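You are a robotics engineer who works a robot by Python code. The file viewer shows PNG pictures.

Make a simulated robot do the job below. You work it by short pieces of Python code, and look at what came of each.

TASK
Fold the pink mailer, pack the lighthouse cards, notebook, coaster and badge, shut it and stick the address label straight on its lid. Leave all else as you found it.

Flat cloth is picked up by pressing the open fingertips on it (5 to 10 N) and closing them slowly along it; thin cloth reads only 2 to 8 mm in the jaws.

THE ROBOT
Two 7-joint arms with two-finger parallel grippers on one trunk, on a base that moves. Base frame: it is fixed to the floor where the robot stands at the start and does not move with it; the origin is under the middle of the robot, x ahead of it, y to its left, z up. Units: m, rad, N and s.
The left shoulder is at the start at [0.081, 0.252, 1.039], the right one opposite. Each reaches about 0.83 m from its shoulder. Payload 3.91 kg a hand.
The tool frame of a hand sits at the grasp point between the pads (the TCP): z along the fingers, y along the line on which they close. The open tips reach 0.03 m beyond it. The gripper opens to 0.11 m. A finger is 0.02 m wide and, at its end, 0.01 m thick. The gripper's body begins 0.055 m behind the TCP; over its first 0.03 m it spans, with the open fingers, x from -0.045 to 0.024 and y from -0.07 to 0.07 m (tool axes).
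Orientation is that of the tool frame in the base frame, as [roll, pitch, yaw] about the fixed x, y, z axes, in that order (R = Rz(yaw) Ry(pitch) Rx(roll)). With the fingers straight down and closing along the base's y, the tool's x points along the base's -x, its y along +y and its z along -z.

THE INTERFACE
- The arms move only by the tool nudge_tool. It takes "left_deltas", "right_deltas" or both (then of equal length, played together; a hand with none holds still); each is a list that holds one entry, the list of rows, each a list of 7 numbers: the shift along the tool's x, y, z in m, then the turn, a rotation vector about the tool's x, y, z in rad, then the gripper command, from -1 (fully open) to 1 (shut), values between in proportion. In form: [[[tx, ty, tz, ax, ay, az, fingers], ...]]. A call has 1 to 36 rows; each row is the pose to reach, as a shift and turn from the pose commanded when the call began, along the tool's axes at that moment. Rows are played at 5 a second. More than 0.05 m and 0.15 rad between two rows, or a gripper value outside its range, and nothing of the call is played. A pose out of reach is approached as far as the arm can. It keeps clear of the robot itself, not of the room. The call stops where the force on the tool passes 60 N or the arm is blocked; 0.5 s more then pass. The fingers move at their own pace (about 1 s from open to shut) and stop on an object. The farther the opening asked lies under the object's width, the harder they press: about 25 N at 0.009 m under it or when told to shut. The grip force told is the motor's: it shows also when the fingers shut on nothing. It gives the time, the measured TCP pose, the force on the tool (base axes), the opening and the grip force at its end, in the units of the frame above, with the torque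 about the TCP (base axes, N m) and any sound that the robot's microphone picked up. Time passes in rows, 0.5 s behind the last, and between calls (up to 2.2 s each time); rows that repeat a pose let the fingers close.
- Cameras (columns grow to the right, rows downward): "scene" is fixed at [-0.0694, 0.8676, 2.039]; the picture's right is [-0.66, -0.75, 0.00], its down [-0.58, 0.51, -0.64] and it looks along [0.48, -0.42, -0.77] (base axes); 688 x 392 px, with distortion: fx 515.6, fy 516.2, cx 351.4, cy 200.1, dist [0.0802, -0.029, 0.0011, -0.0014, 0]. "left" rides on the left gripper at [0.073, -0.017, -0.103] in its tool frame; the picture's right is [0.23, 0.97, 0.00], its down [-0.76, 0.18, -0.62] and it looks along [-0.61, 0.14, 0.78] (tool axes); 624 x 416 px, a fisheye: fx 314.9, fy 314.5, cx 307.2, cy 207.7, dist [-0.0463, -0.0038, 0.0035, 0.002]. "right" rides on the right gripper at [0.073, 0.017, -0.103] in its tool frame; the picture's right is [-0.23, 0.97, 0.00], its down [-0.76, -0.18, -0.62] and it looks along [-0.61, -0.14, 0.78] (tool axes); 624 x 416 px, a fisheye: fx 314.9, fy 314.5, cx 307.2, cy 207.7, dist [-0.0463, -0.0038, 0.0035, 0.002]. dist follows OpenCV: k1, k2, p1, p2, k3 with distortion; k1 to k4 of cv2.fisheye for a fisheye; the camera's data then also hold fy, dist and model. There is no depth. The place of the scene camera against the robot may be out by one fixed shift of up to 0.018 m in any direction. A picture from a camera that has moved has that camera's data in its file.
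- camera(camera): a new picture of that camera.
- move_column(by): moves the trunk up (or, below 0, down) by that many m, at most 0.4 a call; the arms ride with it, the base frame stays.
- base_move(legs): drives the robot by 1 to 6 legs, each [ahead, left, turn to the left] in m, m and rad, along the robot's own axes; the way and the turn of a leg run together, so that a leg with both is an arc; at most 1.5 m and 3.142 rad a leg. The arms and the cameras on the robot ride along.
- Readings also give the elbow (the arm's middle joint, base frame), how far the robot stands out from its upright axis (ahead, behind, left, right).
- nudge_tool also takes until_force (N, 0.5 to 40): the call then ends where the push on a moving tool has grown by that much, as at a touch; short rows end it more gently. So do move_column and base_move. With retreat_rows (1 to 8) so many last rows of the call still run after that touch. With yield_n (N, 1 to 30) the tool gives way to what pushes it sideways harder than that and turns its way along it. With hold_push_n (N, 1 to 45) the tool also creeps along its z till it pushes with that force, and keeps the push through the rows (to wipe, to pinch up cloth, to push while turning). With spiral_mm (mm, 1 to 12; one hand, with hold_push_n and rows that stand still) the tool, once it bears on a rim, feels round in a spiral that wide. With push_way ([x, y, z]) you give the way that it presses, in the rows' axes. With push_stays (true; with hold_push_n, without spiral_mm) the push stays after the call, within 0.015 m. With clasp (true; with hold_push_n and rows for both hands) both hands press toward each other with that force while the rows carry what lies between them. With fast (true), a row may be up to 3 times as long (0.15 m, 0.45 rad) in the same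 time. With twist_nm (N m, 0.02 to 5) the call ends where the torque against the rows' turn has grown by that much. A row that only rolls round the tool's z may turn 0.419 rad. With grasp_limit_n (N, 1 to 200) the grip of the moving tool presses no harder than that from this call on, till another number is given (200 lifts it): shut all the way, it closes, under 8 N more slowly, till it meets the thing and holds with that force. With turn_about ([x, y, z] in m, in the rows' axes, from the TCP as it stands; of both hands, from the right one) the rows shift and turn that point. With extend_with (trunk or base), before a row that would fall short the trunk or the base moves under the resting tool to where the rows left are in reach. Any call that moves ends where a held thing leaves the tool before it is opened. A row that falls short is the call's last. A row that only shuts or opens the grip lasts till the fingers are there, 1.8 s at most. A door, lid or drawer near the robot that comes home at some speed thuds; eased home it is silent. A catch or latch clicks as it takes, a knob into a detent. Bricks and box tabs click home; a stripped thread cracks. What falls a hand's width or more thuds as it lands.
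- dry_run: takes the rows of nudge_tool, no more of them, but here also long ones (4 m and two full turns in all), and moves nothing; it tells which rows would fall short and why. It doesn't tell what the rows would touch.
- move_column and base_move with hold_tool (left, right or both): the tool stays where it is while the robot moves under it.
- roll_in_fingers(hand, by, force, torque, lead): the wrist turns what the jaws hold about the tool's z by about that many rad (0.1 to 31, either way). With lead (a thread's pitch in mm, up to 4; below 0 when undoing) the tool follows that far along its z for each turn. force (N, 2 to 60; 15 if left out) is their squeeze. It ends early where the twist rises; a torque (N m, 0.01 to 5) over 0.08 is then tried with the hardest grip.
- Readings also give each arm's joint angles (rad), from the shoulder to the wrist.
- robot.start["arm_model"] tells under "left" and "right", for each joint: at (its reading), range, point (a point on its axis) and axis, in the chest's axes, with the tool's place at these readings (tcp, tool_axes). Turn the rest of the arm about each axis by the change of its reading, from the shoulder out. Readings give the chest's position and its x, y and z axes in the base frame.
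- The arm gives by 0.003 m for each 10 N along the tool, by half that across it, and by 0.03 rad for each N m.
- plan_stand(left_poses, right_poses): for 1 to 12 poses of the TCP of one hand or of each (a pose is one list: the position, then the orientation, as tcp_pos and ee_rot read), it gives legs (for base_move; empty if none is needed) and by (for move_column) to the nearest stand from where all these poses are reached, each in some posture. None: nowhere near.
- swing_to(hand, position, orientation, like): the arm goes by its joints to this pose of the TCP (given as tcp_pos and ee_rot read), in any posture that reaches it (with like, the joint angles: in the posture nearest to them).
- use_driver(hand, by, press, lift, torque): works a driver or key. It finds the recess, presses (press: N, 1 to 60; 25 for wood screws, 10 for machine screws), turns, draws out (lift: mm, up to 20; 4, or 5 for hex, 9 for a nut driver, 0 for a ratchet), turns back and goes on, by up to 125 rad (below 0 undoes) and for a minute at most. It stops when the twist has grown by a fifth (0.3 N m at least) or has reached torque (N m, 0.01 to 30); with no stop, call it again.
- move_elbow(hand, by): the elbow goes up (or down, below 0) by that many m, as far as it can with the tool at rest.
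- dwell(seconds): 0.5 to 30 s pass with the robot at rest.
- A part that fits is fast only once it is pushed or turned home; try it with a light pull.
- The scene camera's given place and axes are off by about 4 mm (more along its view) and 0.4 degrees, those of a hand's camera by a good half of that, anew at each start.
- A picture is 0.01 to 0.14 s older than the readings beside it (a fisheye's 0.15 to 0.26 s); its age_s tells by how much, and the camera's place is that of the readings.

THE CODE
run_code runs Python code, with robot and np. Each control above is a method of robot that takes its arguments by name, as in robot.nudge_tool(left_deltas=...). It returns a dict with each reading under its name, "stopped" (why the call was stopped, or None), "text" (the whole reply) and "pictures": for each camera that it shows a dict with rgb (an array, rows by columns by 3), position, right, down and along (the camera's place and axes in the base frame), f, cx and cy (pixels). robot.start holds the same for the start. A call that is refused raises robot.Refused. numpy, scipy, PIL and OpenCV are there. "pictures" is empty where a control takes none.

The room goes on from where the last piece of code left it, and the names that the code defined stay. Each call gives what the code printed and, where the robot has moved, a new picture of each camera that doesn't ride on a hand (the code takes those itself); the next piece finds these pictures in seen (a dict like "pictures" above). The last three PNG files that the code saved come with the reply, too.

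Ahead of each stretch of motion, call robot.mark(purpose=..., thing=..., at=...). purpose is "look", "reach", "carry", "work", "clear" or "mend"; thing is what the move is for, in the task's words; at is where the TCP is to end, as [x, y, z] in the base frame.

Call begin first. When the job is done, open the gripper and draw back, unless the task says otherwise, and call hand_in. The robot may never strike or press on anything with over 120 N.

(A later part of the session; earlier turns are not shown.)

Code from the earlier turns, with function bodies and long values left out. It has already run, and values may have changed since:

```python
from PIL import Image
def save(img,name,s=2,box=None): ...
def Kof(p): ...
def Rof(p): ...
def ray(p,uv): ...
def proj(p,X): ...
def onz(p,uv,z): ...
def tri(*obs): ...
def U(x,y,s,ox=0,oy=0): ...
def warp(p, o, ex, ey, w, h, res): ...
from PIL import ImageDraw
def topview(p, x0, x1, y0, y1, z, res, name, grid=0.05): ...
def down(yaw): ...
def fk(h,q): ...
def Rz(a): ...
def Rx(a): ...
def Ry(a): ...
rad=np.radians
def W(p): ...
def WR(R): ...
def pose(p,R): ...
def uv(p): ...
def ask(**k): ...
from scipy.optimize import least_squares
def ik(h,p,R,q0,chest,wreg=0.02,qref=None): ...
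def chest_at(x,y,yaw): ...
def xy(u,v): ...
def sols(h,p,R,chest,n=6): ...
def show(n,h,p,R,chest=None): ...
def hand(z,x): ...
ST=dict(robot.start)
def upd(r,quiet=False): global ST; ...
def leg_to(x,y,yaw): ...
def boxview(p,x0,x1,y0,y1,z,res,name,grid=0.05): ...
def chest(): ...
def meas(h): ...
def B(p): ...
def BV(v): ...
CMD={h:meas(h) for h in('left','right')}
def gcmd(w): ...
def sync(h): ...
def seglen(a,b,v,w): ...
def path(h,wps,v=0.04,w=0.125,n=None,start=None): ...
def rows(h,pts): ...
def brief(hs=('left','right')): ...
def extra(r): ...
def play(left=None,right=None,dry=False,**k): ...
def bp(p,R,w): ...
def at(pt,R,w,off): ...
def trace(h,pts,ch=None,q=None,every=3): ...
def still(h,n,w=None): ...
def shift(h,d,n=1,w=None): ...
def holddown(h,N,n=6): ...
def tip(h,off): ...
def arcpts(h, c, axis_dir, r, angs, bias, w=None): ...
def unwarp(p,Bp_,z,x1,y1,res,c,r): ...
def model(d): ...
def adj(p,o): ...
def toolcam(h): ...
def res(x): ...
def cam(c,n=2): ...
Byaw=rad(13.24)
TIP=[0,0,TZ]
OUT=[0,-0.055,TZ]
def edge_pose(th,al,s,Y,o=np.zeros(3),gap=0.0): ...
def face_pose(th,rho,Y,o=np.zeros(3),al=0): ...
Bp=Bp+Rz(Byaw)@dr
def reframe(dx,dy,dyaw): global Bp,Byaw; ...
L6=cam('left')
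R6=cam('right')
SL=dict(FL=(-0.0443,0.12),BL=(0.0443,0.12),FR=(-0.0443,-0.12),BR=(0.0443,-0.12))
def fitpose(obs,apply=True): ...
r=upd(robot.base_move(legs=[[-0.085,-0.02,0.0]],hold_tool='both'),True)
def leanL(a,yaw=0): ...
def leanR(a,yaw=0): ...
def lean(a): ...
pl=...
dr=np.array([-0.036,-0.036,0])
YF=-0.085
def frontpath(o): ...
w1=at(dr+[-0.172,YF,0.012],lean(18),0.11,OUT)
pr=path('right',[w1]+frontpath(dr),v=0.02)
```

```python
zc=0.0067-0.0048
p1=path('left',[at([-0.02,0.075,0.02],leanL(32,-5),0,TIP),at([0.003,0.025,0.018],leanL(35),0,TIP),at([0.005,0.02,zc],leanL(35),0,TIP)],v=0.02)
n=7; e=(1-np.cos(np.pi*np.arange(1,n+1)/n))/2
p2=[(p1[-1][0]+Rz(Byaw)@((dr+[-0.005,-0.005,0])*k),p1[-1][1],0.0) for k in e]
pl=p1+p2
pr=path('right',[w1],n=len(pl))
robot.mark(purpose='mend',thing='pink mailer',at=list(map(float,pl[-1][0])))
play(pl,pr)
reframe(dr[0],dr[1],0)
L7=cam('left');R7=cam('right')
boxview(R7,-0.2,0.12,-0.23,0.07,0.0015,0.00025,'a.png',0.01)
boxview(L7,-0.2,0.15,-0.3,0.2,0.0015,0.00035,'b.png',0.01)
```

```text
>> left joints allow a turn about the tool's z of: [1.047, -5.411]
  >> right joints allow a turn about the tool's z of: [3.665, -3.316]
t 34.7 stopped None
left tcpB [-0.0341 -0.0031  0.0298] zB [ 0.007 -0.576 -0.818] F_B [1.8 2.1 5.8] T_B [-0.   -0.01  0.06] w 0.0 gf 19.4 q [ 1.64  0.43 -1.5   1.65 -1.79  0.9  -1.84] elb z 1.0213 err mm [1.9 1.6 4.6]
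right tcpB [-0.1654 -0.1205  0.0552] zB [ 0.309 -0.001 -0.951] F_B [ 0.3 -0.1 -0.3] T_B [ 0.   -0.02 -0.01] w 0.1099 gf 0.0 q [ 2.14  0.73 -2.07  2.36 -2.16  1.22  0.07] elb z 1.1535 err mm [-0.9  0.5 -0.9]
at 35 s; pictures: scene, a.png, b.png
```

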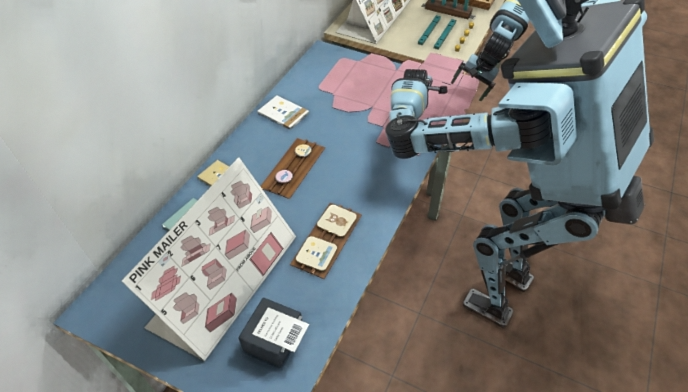

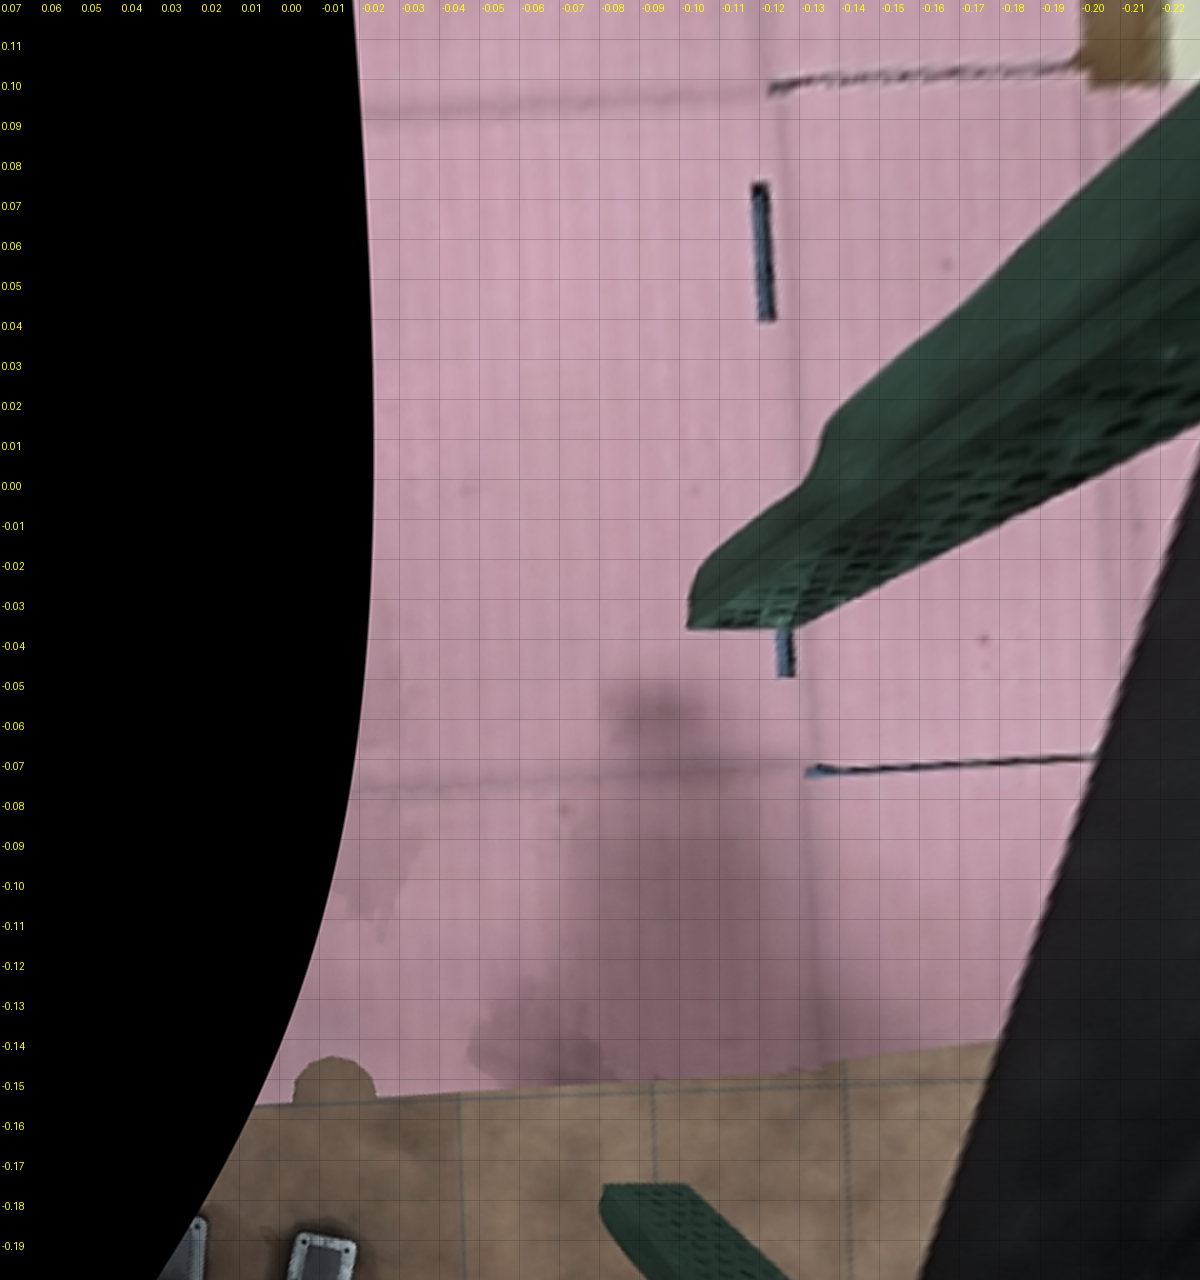

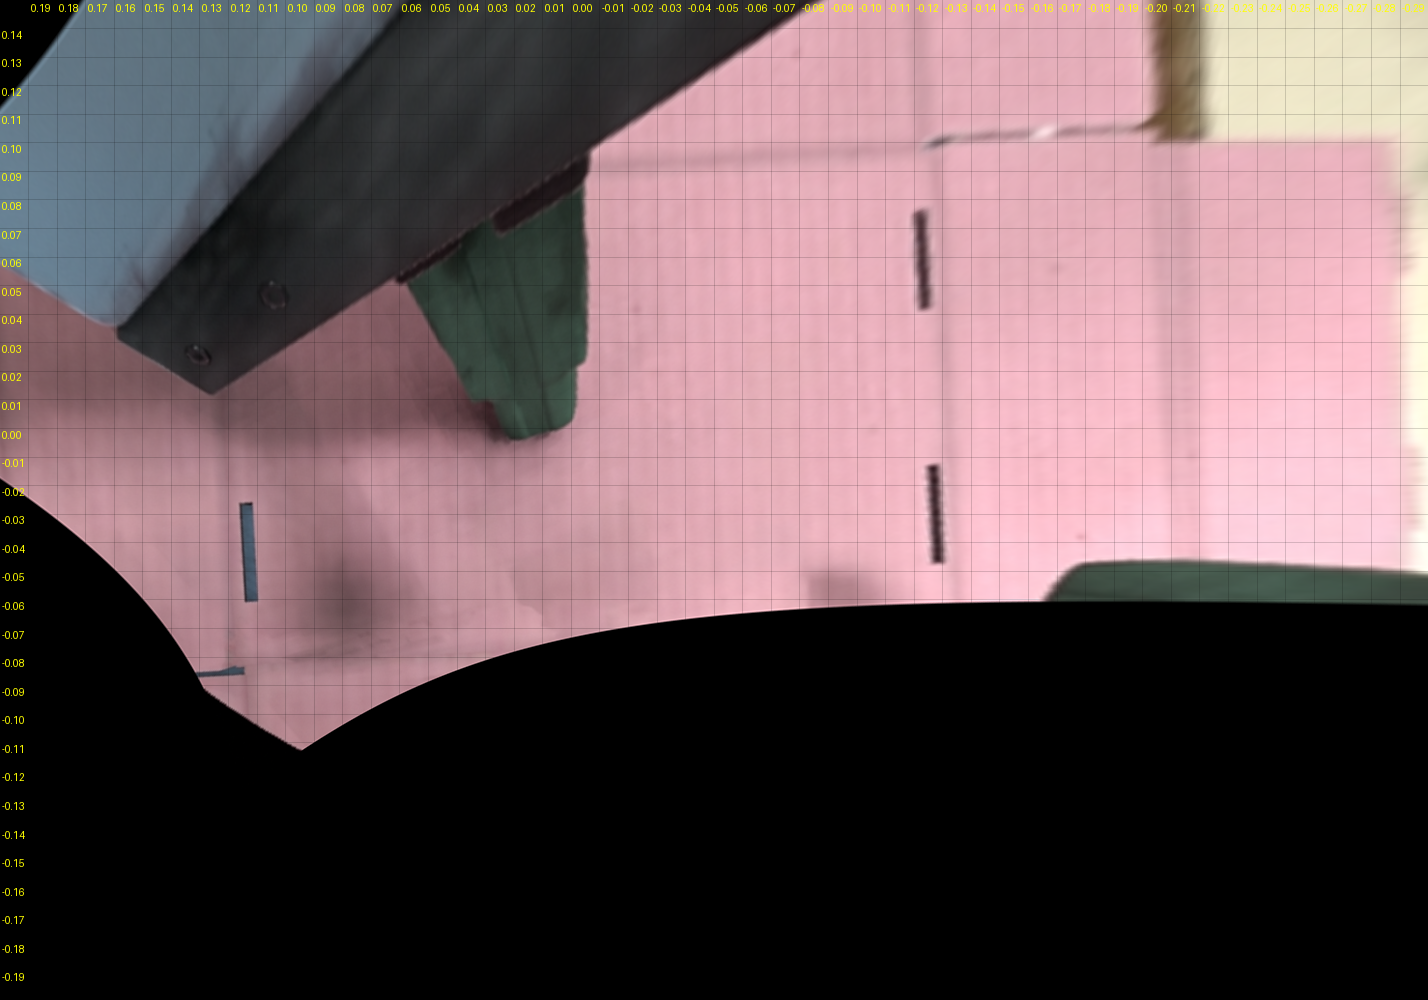

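```python
def vpx(p,x1,y1,res,c,r,z=0.0015): return proj(p,W([x1-r*res,y1-c*res,z]))[0]
fitpose([(L7,vpx(L7,.15,.2,.00035,248,552),SL['FL']),(L7,vpx(L7,.15,.2,.00035,935,513),SL['FR']),(R7,vpx(R7,.12,.07,.00025,763,252),SL['BR']),(R7,vpx(R7,.12,.07,.00025,335,1057),(-0.1508,0))])
robot.mark(purpose='work',thing='pink mailer',at=list(map(float,meas('left')[0])))
holddown('left',22,6)
YF=-0.08
sync('right')
fp=frontpath(np.zeros(3))
print([uv(w_[0]+w_[1]@OUT) for w_ in fp[:4]])
pr=path('right',fp[:4],v=0.011,w=0.08)
robot.mark(purpose='work',thing='pink mailer',at=list(map(float,pr[-1][0])))
play(right=pr);brief(['left'])
L8=cam('left');R8=cam('right')
save(L8['rgb'],'left.png');save(R8['rgb'],'right.png')
```

```text
pose [ 0.007  -0.0044] 3.3011803852152286 res mm [-1.  -0.3 -0.8  0.5  1.1 -0.9  0.7  0.7]
Bp [ 0.8897 -0.3269  0.8015] 24.63886126731354 uv [ 0.1339 -0.6509]
  >> left_mean force: [-1.33, 4.8, 18.32]
  >> left_still pressing with: 22
  >> right_mean force: [-0.13, 0.08, -0.09]
  >> left joints allow a turn about the tool's z of: [1.047, -5.411]
t 36.1 stopped None
left tcpB [-0.0026  0.0376  0.0288] zB [-0.026 -0.58  -0.814] F_B [-0.1  5.5 21.8] T_B [-0.06 -0.04  0.02] w 0.0 gf 19.5 q [ 1.64  0.43 -1.5   1.64 -1.79  0.89 -1.85] elb z 1.0184 err mm [0.1 2.7 5.8]
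[array([-0.0256, -0.735 ]), array([-0.011 , -0.7346]), array([-0.0083, -0.7345]), array([-0.0051, -0.7345])]
  >> left_still pressing with: 22
  >> right joints allow a turn about the tool's z of: [3.84, -3.142]
t 38.2 stopped None
right tcpB [-0.1005 -0.0821  0.0514] zB [ 0.308 -0.002 -0.951] F_B [-4.4 -2.3 -2.2] T_B [-0.05 -0.04  0.14] w 0.1099 gf 0.2 q [ 2.19  0.71 -2.1   2.22 -2.09  1.11 -0.1 ] elb z 1.1613 err mm [-3.  -2.1 -2.2]
left tcpB [-0.0024  0.0365  0.0291] zB [-0.021 -0.584 -0.812] F_B [ 2.5  5.1 20.7] T_B [-0.08 -0.08  0.14] w 0.0 gf 19.0 q [ 1.64  0.43 -1.5   1.65 -1.79  0.89 -1.84] elb z 1.0174 err mm [0.3 1.5 6.1]
at 38 s; pictures: scene, left.png, right.png
```

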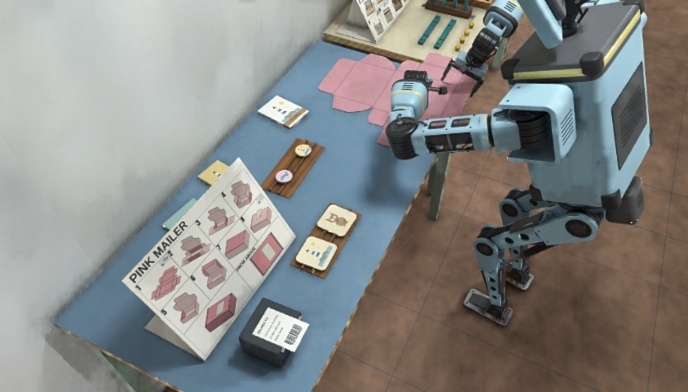

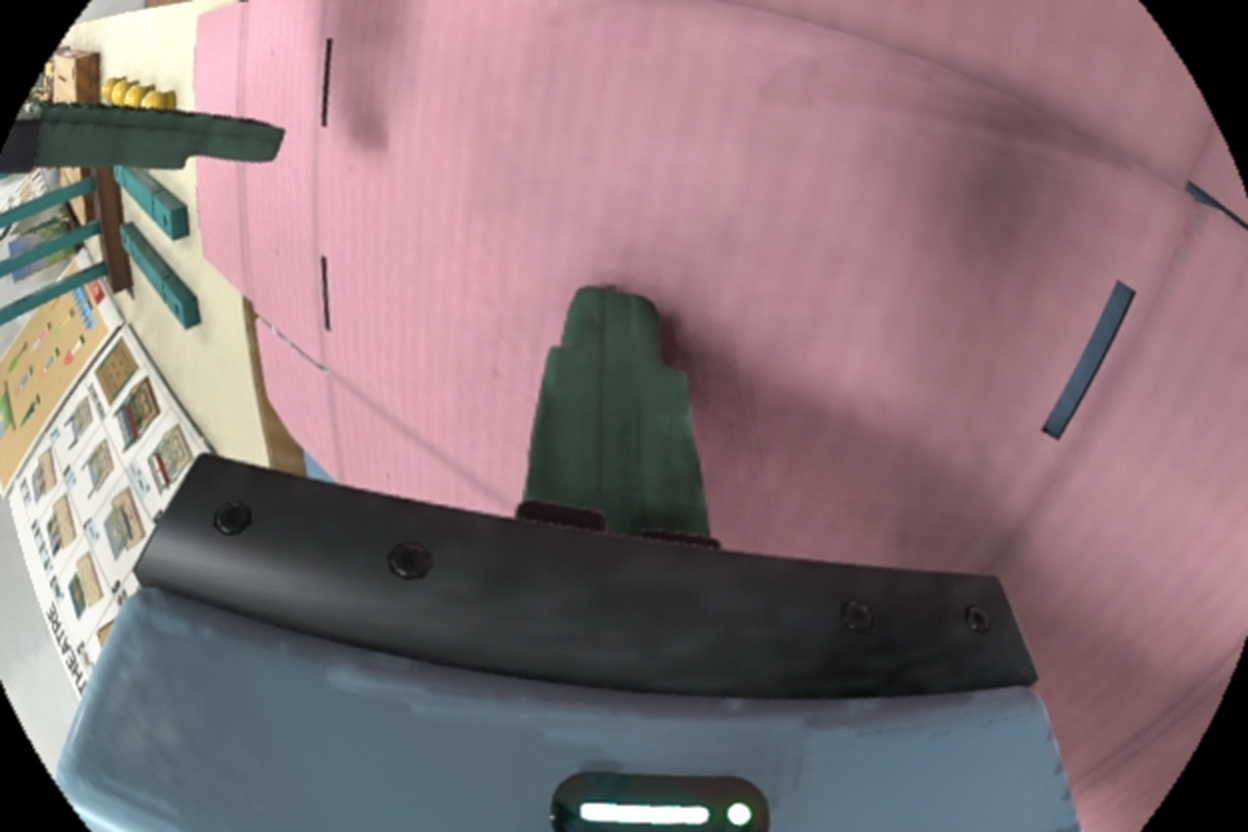

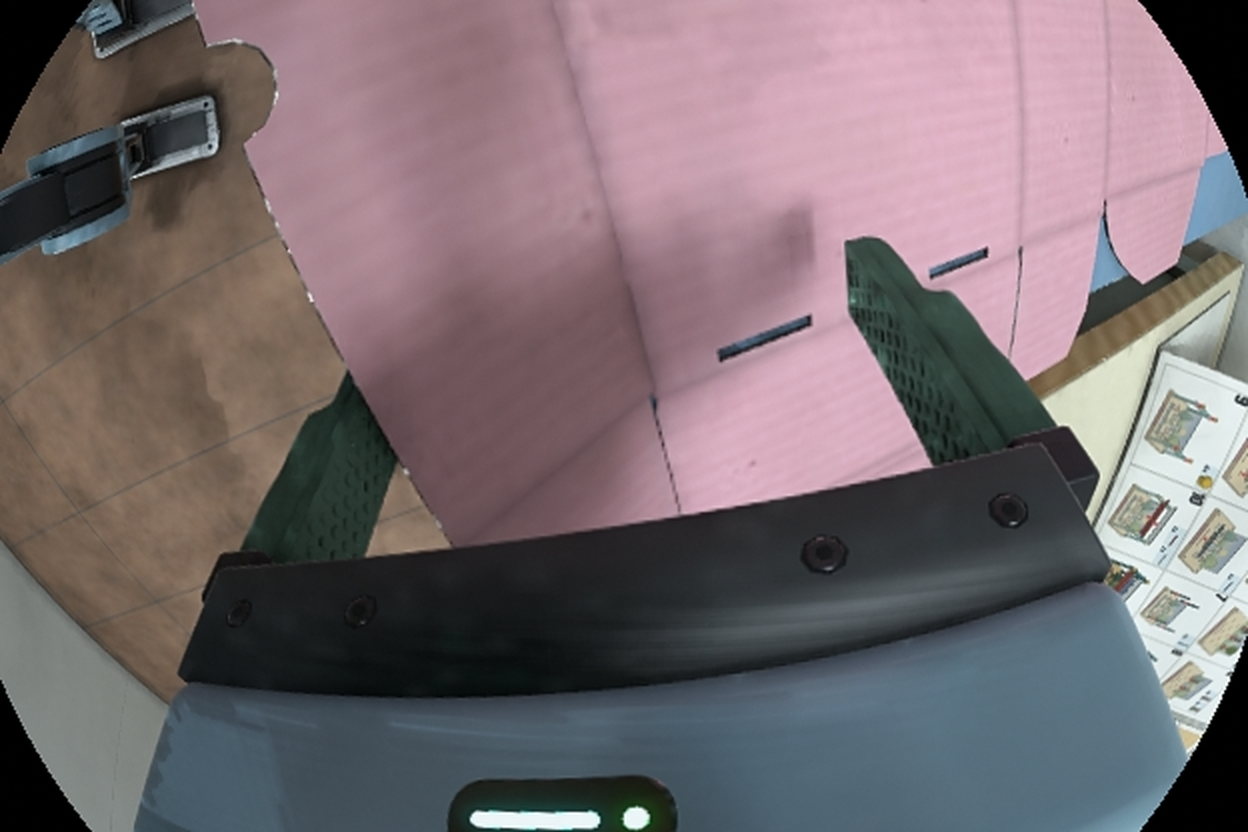

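```python
A_,B_,H_=0.0832,0.1262,0.077
EY,EL,HO,SW,HI,LL,LW,TL,DL=0.1215,0.0805,0.0777,0.0068,0.0752,0.163,0.1155,0.071,0.068
ANG=dict(f=27,b=0,lid=0,tuck=0,dL=0,dR=0,eFL=0,eFR=0,eBL=0,eBR=0,oL=0,sL=0,iL=0,oR=0,sR=0,iR=0)
def frames(a):
    """each panel: origin on its hinge, e (away from the hinge), s (along the hinge), n (inner normal)"""
    F={}; Z=np.array([0,0,1.]);X=np.array([1.,0,0]);Y=np.array([0,1.,0])
    def child(o,e0,s,n0,t): t=rad(t); return (np.array(o,float),e0*np.cos(t)+n0*np.sin(t),s,n0*np.cos(t)-e0*np.sin(t))
    z0=np.array([0,0,0.0012])
    F['f']=child(z0-A_*X,-X,Y,Z,a['f']); F['b']=child(z0+A_*X,X,Y,Z,a['b'])
    for w in 'fb':
        o,e,s,n=F[w]
        for sd,sg in (('L',1),('R',-1)): k='e'+w.upper()+sd; F[k]=child(o+sg*EY*s,sg*s,e,n,a[k])
    o,e,s,n=F['b']; F['lid']=child(o+e*(H_+0.0008),e,s,n,a['lid'])
    o,e,s,n=F['lid']; F['tuck']=child(o+e*LL,e,s,n,a['tuck'])
    for sd,sg in (('L',1),('R',-1)):
        F['d'+sd]=child(o+sg*LW*s,sg*s,e,n,a['d'+sd])
        F['o'+sd]=child(z0+sg*B_*Y,sg*Y,X,Z,a['o'+sd])
        o2,e2,s2,n2=F['o'+sd]; F['s'+sd]=child(o2+e2*HO,e2,s2,n2,a['s'+sd])
        o2,e2,s2,n2=F['s'+sd]; F['i'+sd]=child(o2+e2*SW,e2,s2,n2,a['i'+sd])
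    return F
ear=[(0,0.002),(EL-0.004,0.002),(EL,0.006),(EL,0.0595),(0.056,0.0715),(0,0.075)]
dust=[(0,0.002),(0.012,0.004),(0.027,0.012),(0.045,0.029),(0.06,0.052),(DL,0.072),(DL,0.132),(0,0.155)]
SH=dict(f=[(0,-EY),(H_,-EY),(H_,-.0105),(H_-.007,-.007),(H_-.0095,0),(H_-.007,.007),(H_,.0105),(H_,EY),(0,EY)],b=[(0,-EY),(H_,-EY),(H_,EY),(0,EY)],lid=[(0,-LW),(LL,-LW),(LL,LW),(0,LW)],
  tuck=[(0,-.1115),(TL-.012,-.108),(TL,-.096),(TL,.096),(TL-.012,.108),(0,.1115)],dL=dust,dR=dust,eFL=ear,eFR=ear,eBL=ear,eBR=ear)
for sd in 'LR':
    SH['o'+sd]=[(0,-.084),(HO,-.084),(HO,.084),(0,.084)];SH['s'+sd]=[(0,-.0805),(SW,-.0805),(SW,.0805),(0,.0805)];SH['i'+sd]=[(0,-.0805),(HI,-.0775),(HI,.0775),(0,.0805)]
def ppt(k,u,v,a=None,n=0):
    o,e,s,nn=frames(a or ANG)[k]; return o+u*e+v*s+n*nn
def polys(a=None):
    F=frames(a or ANG); P={k:np.array([F[k][0]+u*F[k][1]+v*F[k][2] for u,v in SH[k]]) for k in SH}
    for k,(x,y) in SL.items(): P['slot'+k]=np.array([[x+i*.0174,y+j*.0022,0.0015] for i,j in((-1,-1),(-1,1),(1,1),(1,-1))])
    return P
def overlay(p,name,a=None,s=2,only=None,box=None,extra_pts=None):
    im=Image.fromarray(p['rgb'].astype(np.uint8)); box=box or (0,0,im.width,im.height); im=im.crop(box); im=im.resize((int(im.width*s),int(im.height*s)),Image.LANCZOS); d=ImageDraw.Draw(im,'RGBA')
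    for k,P in polys(a).items():
        if only and not any(k.startswith(o) for o in only): continue
        for i in range(len(P)):
            L=np.linspace(P[i],P[(i+1)%len(P)],14); Lw=Bp+L@Rz(Byaw).T
            ok=((Lw-p['position'])@p['along'])/np.linalg.norm(Lw-p['position'],axis=1)>0.25
            q=(proj(p,Lw)-box[:2]+.5)*s-.5
            for j in range(13):
                if ok[j] and ok[j+1]: d.line([*q[j],*q[j+1]],fill=(255,255,0,170),width=1)
    for X in (extra_pts or []):
        q=(proj(p,W(X))[0]-box[:2]+.5)*s; d.ellipse([q[0]-4,q[1]-4,q[0]+4,q[1]+4],outline=(0,255,255))
    im.save(name)
def fitang(obs,keys,pose=False,apply=True):
    """obs: (picture, pixel, panel or None, u, v)"""
    def r(x):
        a=dict(ANG); a.update(zip(keys,x[3:])); out=[]
        for p,px,k,u,v in obs:
            P=np.array([u,v,0.0015]) if k is None else ppt(k,u,v,a)
            out+=list(proj(p,W(Rz(rad(x[2]))@P+[x[0]/1000,x[1]/1000,0]))[0]-np.array(px))
        return np.r_[out,x[:3]*(0.02 if pose else 100)]
    f=least_squares(r,np.r_[0,0,0,[ANG[k] for k in keys]]); print('pose mm,deg',f.x[:3].round(2),dict(zip(keys,f.x[3:].round(1))),'res px',f.fun[:-3].round(1))
    if apply:
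        ANG.update(zip(keys,map(float,f.x[3:])))
        if pose: reframe(f.x[0]/1000,f.x[1]/1000,f.x[2])
def sl(p,px,k,s=2): return (p,U(*px,s),None,*SL[k])
fitang([sl(L8,(1090,362),'FL'),sl(L8,(327,82),'FR'),sl(L8,(326,293),'BR'),sl(R8,(765,338),'FR'),sl(R8,(959,263),'BR'),(R8,U(245,146,2),'f',H_,-.0105),(R8,U(207,44,2),'f',H_,.0105)],['f'],pose=True)
overlay(R8,'right.png');overlay(L8,'left.png')
```

```text
pose mm,deg [ 0.76 -0.57  0.46] {'f': np.float64(25.1)} res px [-1.6 -2.8 -1.7 -1.1 -1.6 -0.8  1.2 -1.4  1.6 -0.7 -1.  -3.6  0.7  0.8]
at 38 s; pictures: right.png, left.png
```

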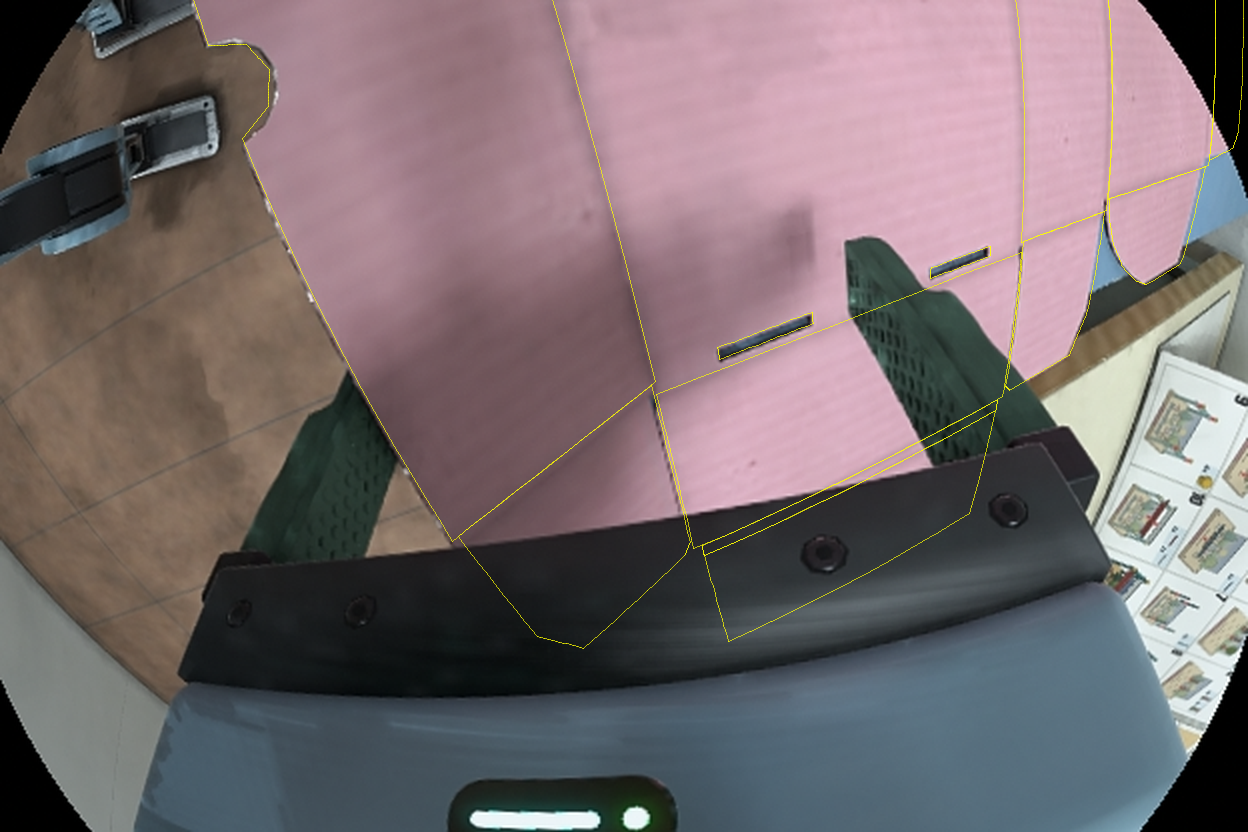

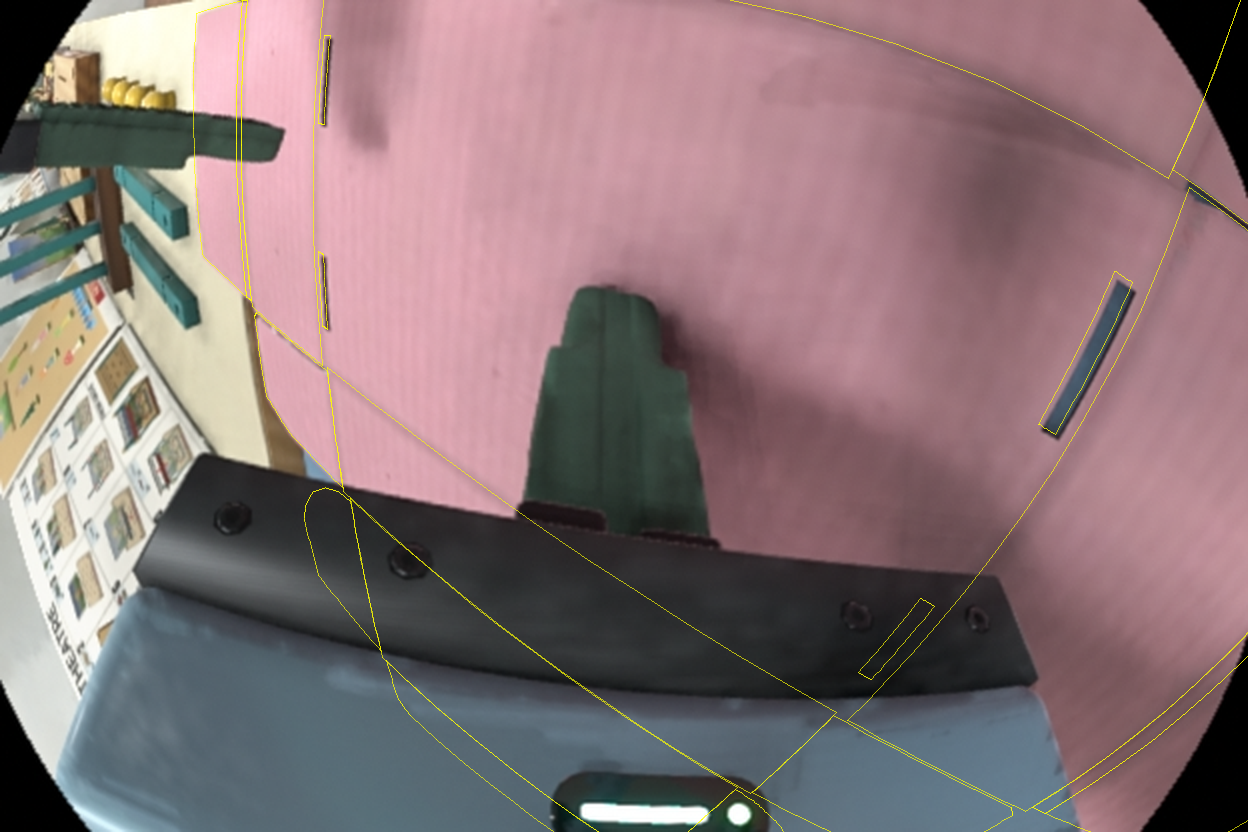

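```python
holddown('left',28,4)
wp=[edge_pose(40,13,0.024,YF),edge_pose(55,8,0.019,YF),edge_pose(72,3,0.015,YF),face_pose(92,0.064,YF),face_pose(110,0.064,YF)]
pr=path('right',wp,v=0.016,w=0.08)
robot.mark(purpose='work',thing='pink mailer',at=list(map(float,pr[-1][0])))
play(right=pr);brief(['left']);print(tip('right',OUT))
L8=cam('left');R8=cam('right')
ANG['f']=107
overlay(R8,'right.png');overlay(L8,'left.png')
```

```text
>> left_mean force: [-1.08, 4.92, 26.21]
  >> left_still pressing with: 28
  >> right_mean force: [-2.53, -4.46, -2.15]
  >> left joints allow a turn about the tool's z of: [1.047, -5.411]
t 39.1 stopped None
left tcpB [-0.003   0.0377  0.0284] zB [-0.028 -0.587 -0.809] F_B [ 0.7  5.4 28.2] T_B [-0.13  0.01  0.07] w 0.0 gf 19.1 q [ 1.64  0.43 -1.5   1.64 -1.79  0.89 -1.85] elb z 1.0162 err mm [0.2 3.1 7.4]
  >> left_still pressing with: 28
  >> right joints allow a turn about the tool's z of: [3.84, -2.269]
t 41.0 stopped None
right tcpB [-0.0099 -0.0805  0.089 ] zB [-0.002 -0.004 -1.   ] F_B [-3.4 -1.3  1. ] T_B [-0.04  0.12  0.1 ] w 0.1099 gf 0.0 q [ 2.19  0.5  -1.97  1.65 -1.45  1.24 -0.68] elb z 1.176 err mm [-2.6 -0.5 -0.6]
left tcpB [-0.0028  0.0376  0.0284] zB [-0.029 -0.589 -0.808] F_B [ 4.2  5.7 27.8] T_B [-0.14 -0.06  0.01] w 0.0 gf 19.4 q [ 1.62  0.43 -1.5   1.63 -1.79  0.88 -1.86] elb z 1.02 err mm [0.3 2.9 7.4]
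[-0.0649 -0.0807  0.0606]
at 41 s; pictures: scene, right.png, left.png
```

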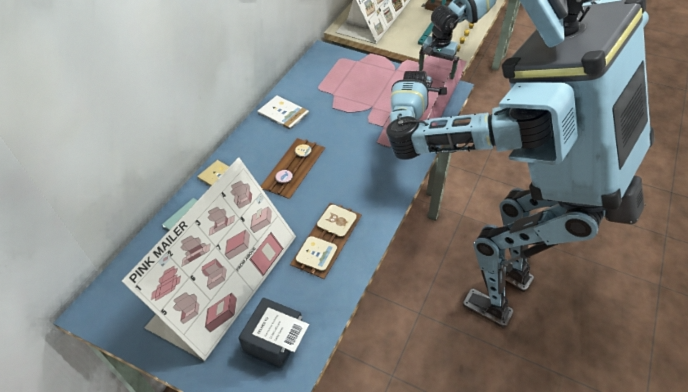

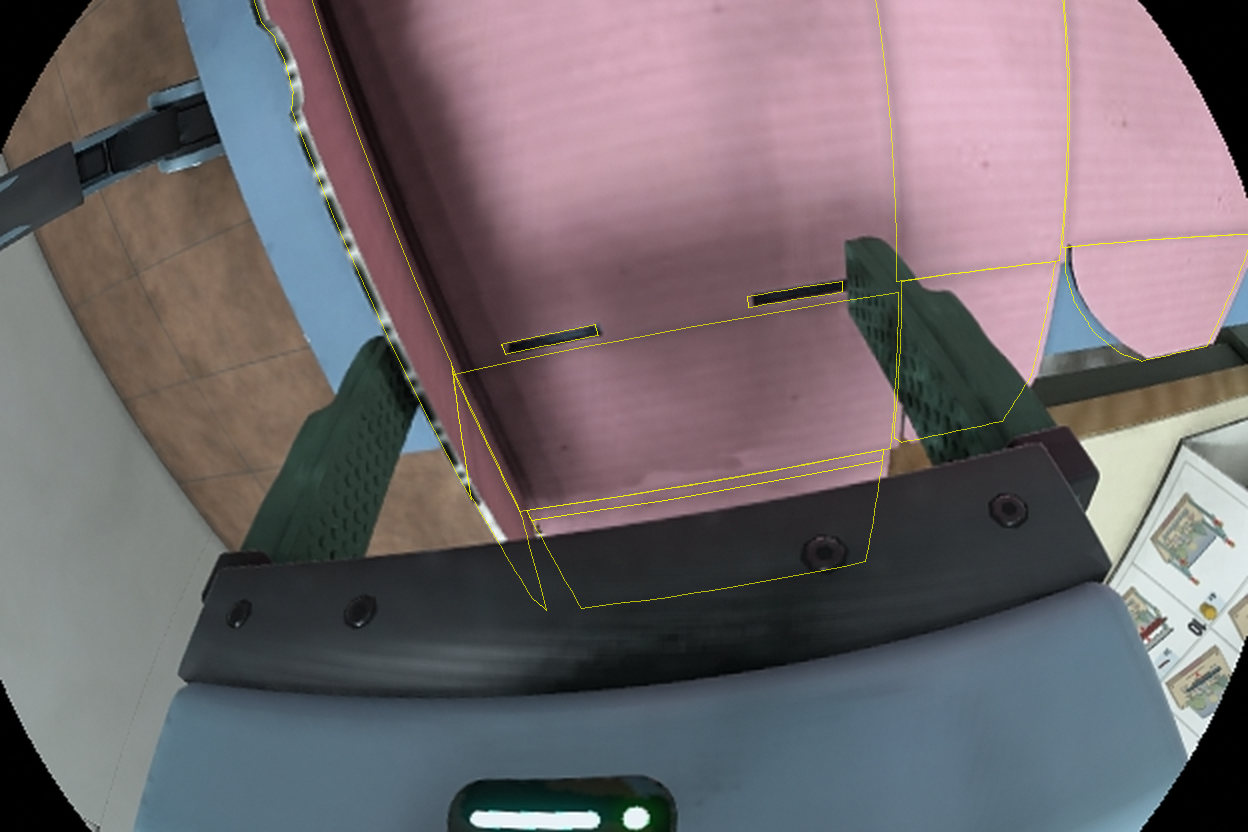

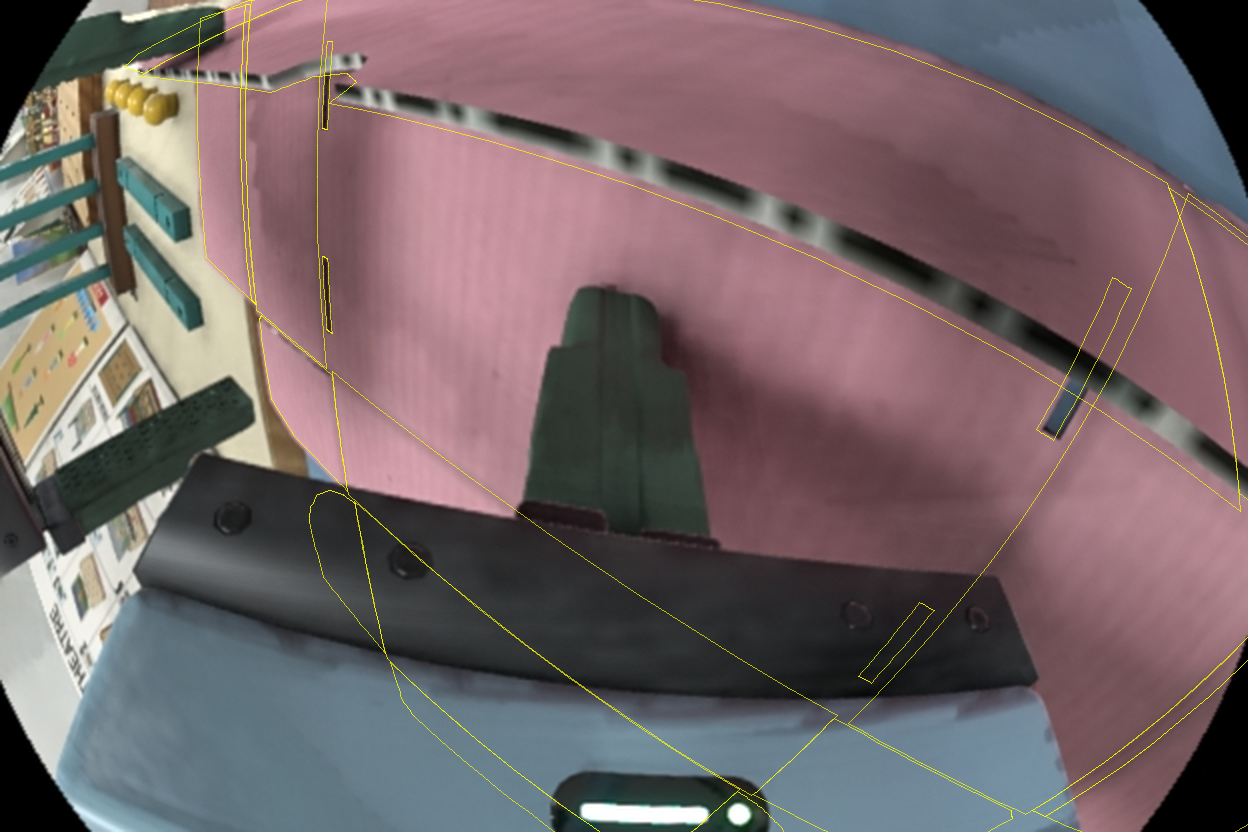

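```python
pr=path('right',[face_pose(92,0.065,YF),edge_pose(72,0,0.010,YF)],v=0.014)
robot.mark(purpose='work',thing='pink mailer',at=list(map(float,pr[-1][0])))
play(right=pr);print(tip('right',OUT))
L8=cam('left');R8=cam('right')
ANG['f']=85
overlay(R8,'right.png');overlay(L8,'left.png')
```

```text
>> left_still pressing with: 28
  >> right joints allow a turn about the tool's z of: [3.665, -2.443]
t 43.0 stopped None
right tcpB [-0.0535 -0.0819  0.0921] zB [ 0.002  0.001 -1.   ] F_B [-1.5  0.6  0.9] T_B [0.01 0.09 0.01] w 0.1099 gf 0.0 q [ 2.22  0.58 -1.99  1.84 -1.5   1.23 -0.56] elb z 1.1824 err mm [-1.5 -1.9  0.4]
[-0.1085 -0.0818  0.0635]
at 43 s; pictures: scene, right.png, left.png
```

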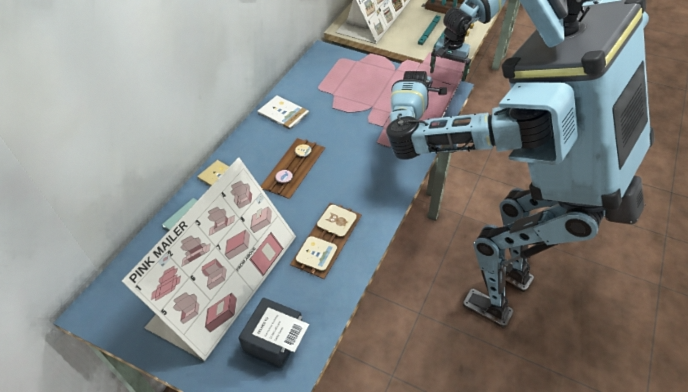

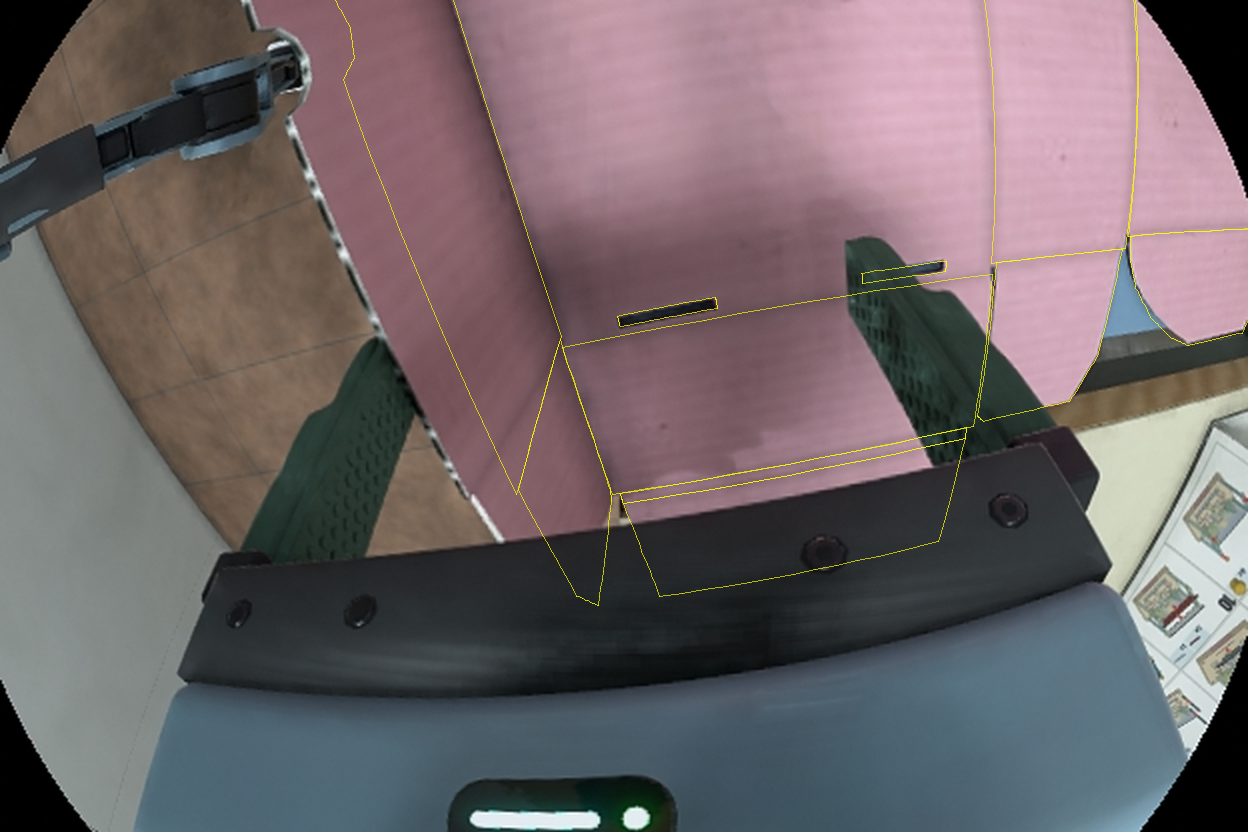

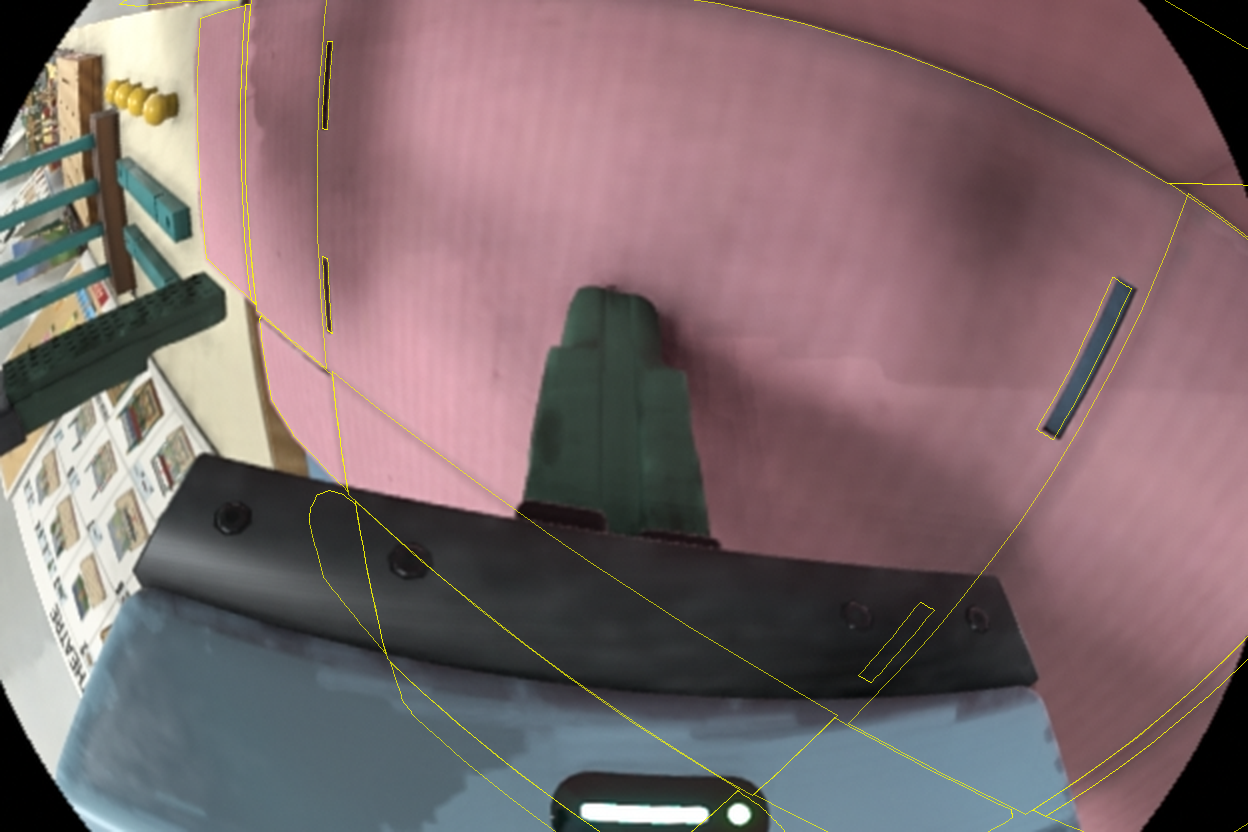

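```python
def dwell(s=0.6):
    r=upd(robot.dwell(seconds=s),True); extra(r)
    for h in('left','right'): print(h,'F_B',BV(r.get(h+'_mean force',r[h+'_contact_force'])).round(2),'T_B',BV(r[h+'_wrist_torque']).round(3))
dwell(1.0)
pr=path('right',[edge_pose(60,0,0.011,YF),edge_pose(48,0,0.011,YF)],v=0.014)
robot.mark(purpose='work',thing='pink mailer',at=list(map(float,pr[-1][0])))
play(right=pr);print(tip('right',OUT))
R8=cam('right')
ANG['f']=60
overlay(R8,'right.png')
```

```text
>> left_mean force: [0.62, 5.76, 27.61]
  >> left_still pressing with: 28
  >> right_mean force: [-1.77, 0.06, 0.4]
left F_B [ 3.    4.95 27.61] T_B [-0.111 -0.048 -0.01 ]
right F_B [-1.58  0.81  0.4 ] T_B [ 0.025  0.054 -0.05 ]
  >> left_still pressing with: 28
  >> right joints allow a turn about the tool's z of: [3.491, -2.443]
t 45.1 stopped None
right tcpB [-0.078  -0.0825  0.0746] zB [ 0.003 -0.001 -1.   ] F_B [ 0.6 -0.8  0.3] T_B [ 0.03 -0.01  0.01] w 0.1099 gf 0.0 q [ 2.23  0.62 -2.03  1.95 -1.55  1.19 -0.48] elb z 1.1813 err mm [ 1.8 -2.5 -0.1]
[-0.1329 -0.0824  0.046 ]
at 45 s; pictures: scene, right.png
```

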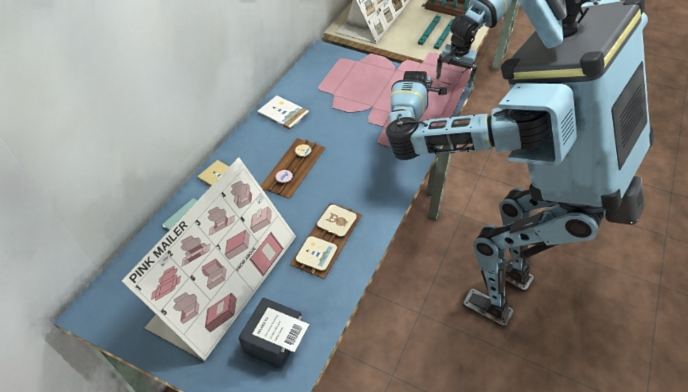

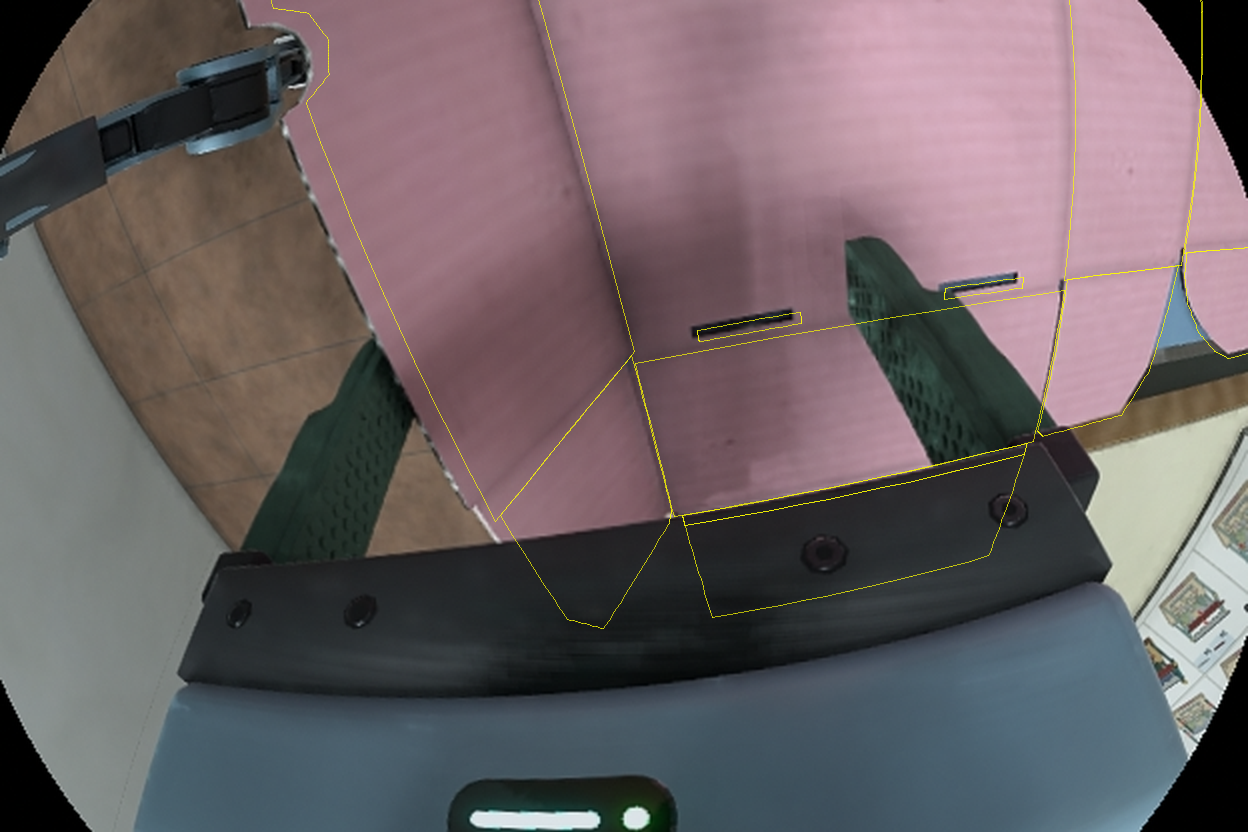

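```python
sync('left')
t0=tip('left',TIP);print(t0)
p,R=CMD['left']
pl=path('left',[(p+np.array([0,0,0.018]),R,0),at([0.03,0.038,0.016],leanL(39),0,TIP),at([0.032,0.04,0.007],leanL(40),0,TIP)],v=0.018)
robot.mark(purpose='work',thing='pink mailer',at=list(map(float,pl[-1][0])))
play(pl);holddown('left',26,6);print(tip('left',TIP))
YF=-0.088
def face_pose(th,rho,Y,o=np.zeros(3),al=0):
    n=np.array([-np.sin(rad(th)),0,-np.cos(rad(th))])
    E=np.array([-A_-rho*np.cos(rad(th)),Y,rho*np.sin(rad(th))+0.0015])+o+n*0.0015
    return at(E,lean(al),0.11,OUT)
wp=[edge_pose(60,0,0.011,YF),edge_pose(75,0,0.011,YF),face_pose(92,0.065,YF),face_pose(108,0.065,YF)]
wp2=[face_pose(t,0.065,YF) for t in (120,130,140,153)]
pr=path('right',wp+wp2,v=0.015);trace('right',pr);play(right=pr,dry=True)
```

```text
[-0.0036  0.0207  0.0054]
  >> left joints allow a turn about the tool's z of: [1.047, -5.061]
t 46.2 stopped None
left tcpB [0.0283 0.0586 0.0295] zB [-0.009 -0.642 -0.767] F_B [-4.6 -3.2 13.6] T_B [-0.2   0.11 -0.04] w 0.0 gf 19.1 q [ 1.6   0.49 -1.45  1.59 -1.71  0.83 -1.95] elb z 1.008 err mm [-3.7  0.3  0.7]
  >> left_mean force: [-4.33, -2.5, 23.16]
  >> left_still pressing with: 26
  >> right_mean force: [-0.13, -0.03, 0.23]
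  >> left joints allow a turn about the tool's z of: [1.047, -5.061]
t 47.6 stopped None
left tcpB [0.0289 0.0588 0.0277] zB [-0.007 -0.648 -0.761] F_B [-5.6  0.2 25.5] T_B [-0.34  0.16 -0.08] w 0.0 gf 19.0 q [ 1.59  0.49 -1.44  1.59 -1.71  0.82 -1.96] elb z 1.0094 err mm [-0.8  1.9  6. ]
[0.0287 0.0403 0.006 ]
   0 [ 2.24  0.61 -2.02  1.91 -1.52  1.2  -0.52] err 0.0000 elbowB [-0.24 -0.32  0.38]
   3 [ 2.23  0.55 -1.99  1.75 -1.45  1.23 -0.63] err 0.0000 elbowB [-0.23 -0.3   0.38]
   6 [ 2.18  0.47 -1.98  1.56 -1.43  1.23 -0.74] err 0.0000 elbowB [-0.21 -0.28  0.37]
   8 [ 2.13  0.42 -1.98  1.45 -1.43  1.21 -0.79] err 0.0000 elbowB [-0.2  -0.27  0.35]
9 rows: every row is in reach
at 48 s; pictures: scene
```

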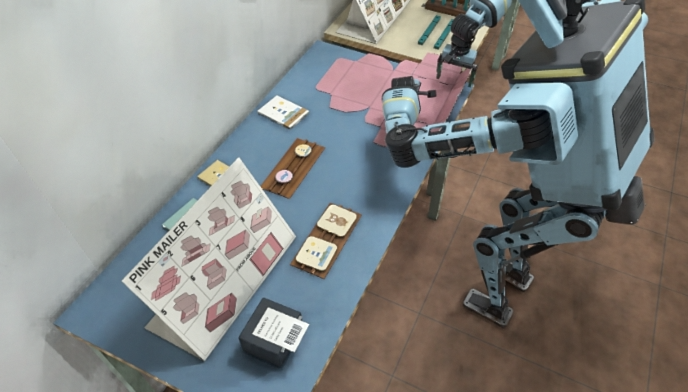

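```python
L8=cam('left');R8=cam('right')
ANG['f']=49
overlay(R8,'right.png');overlay(L8,'left.png')
```

```text
at 48 s; pictures: right.png, left.png
```

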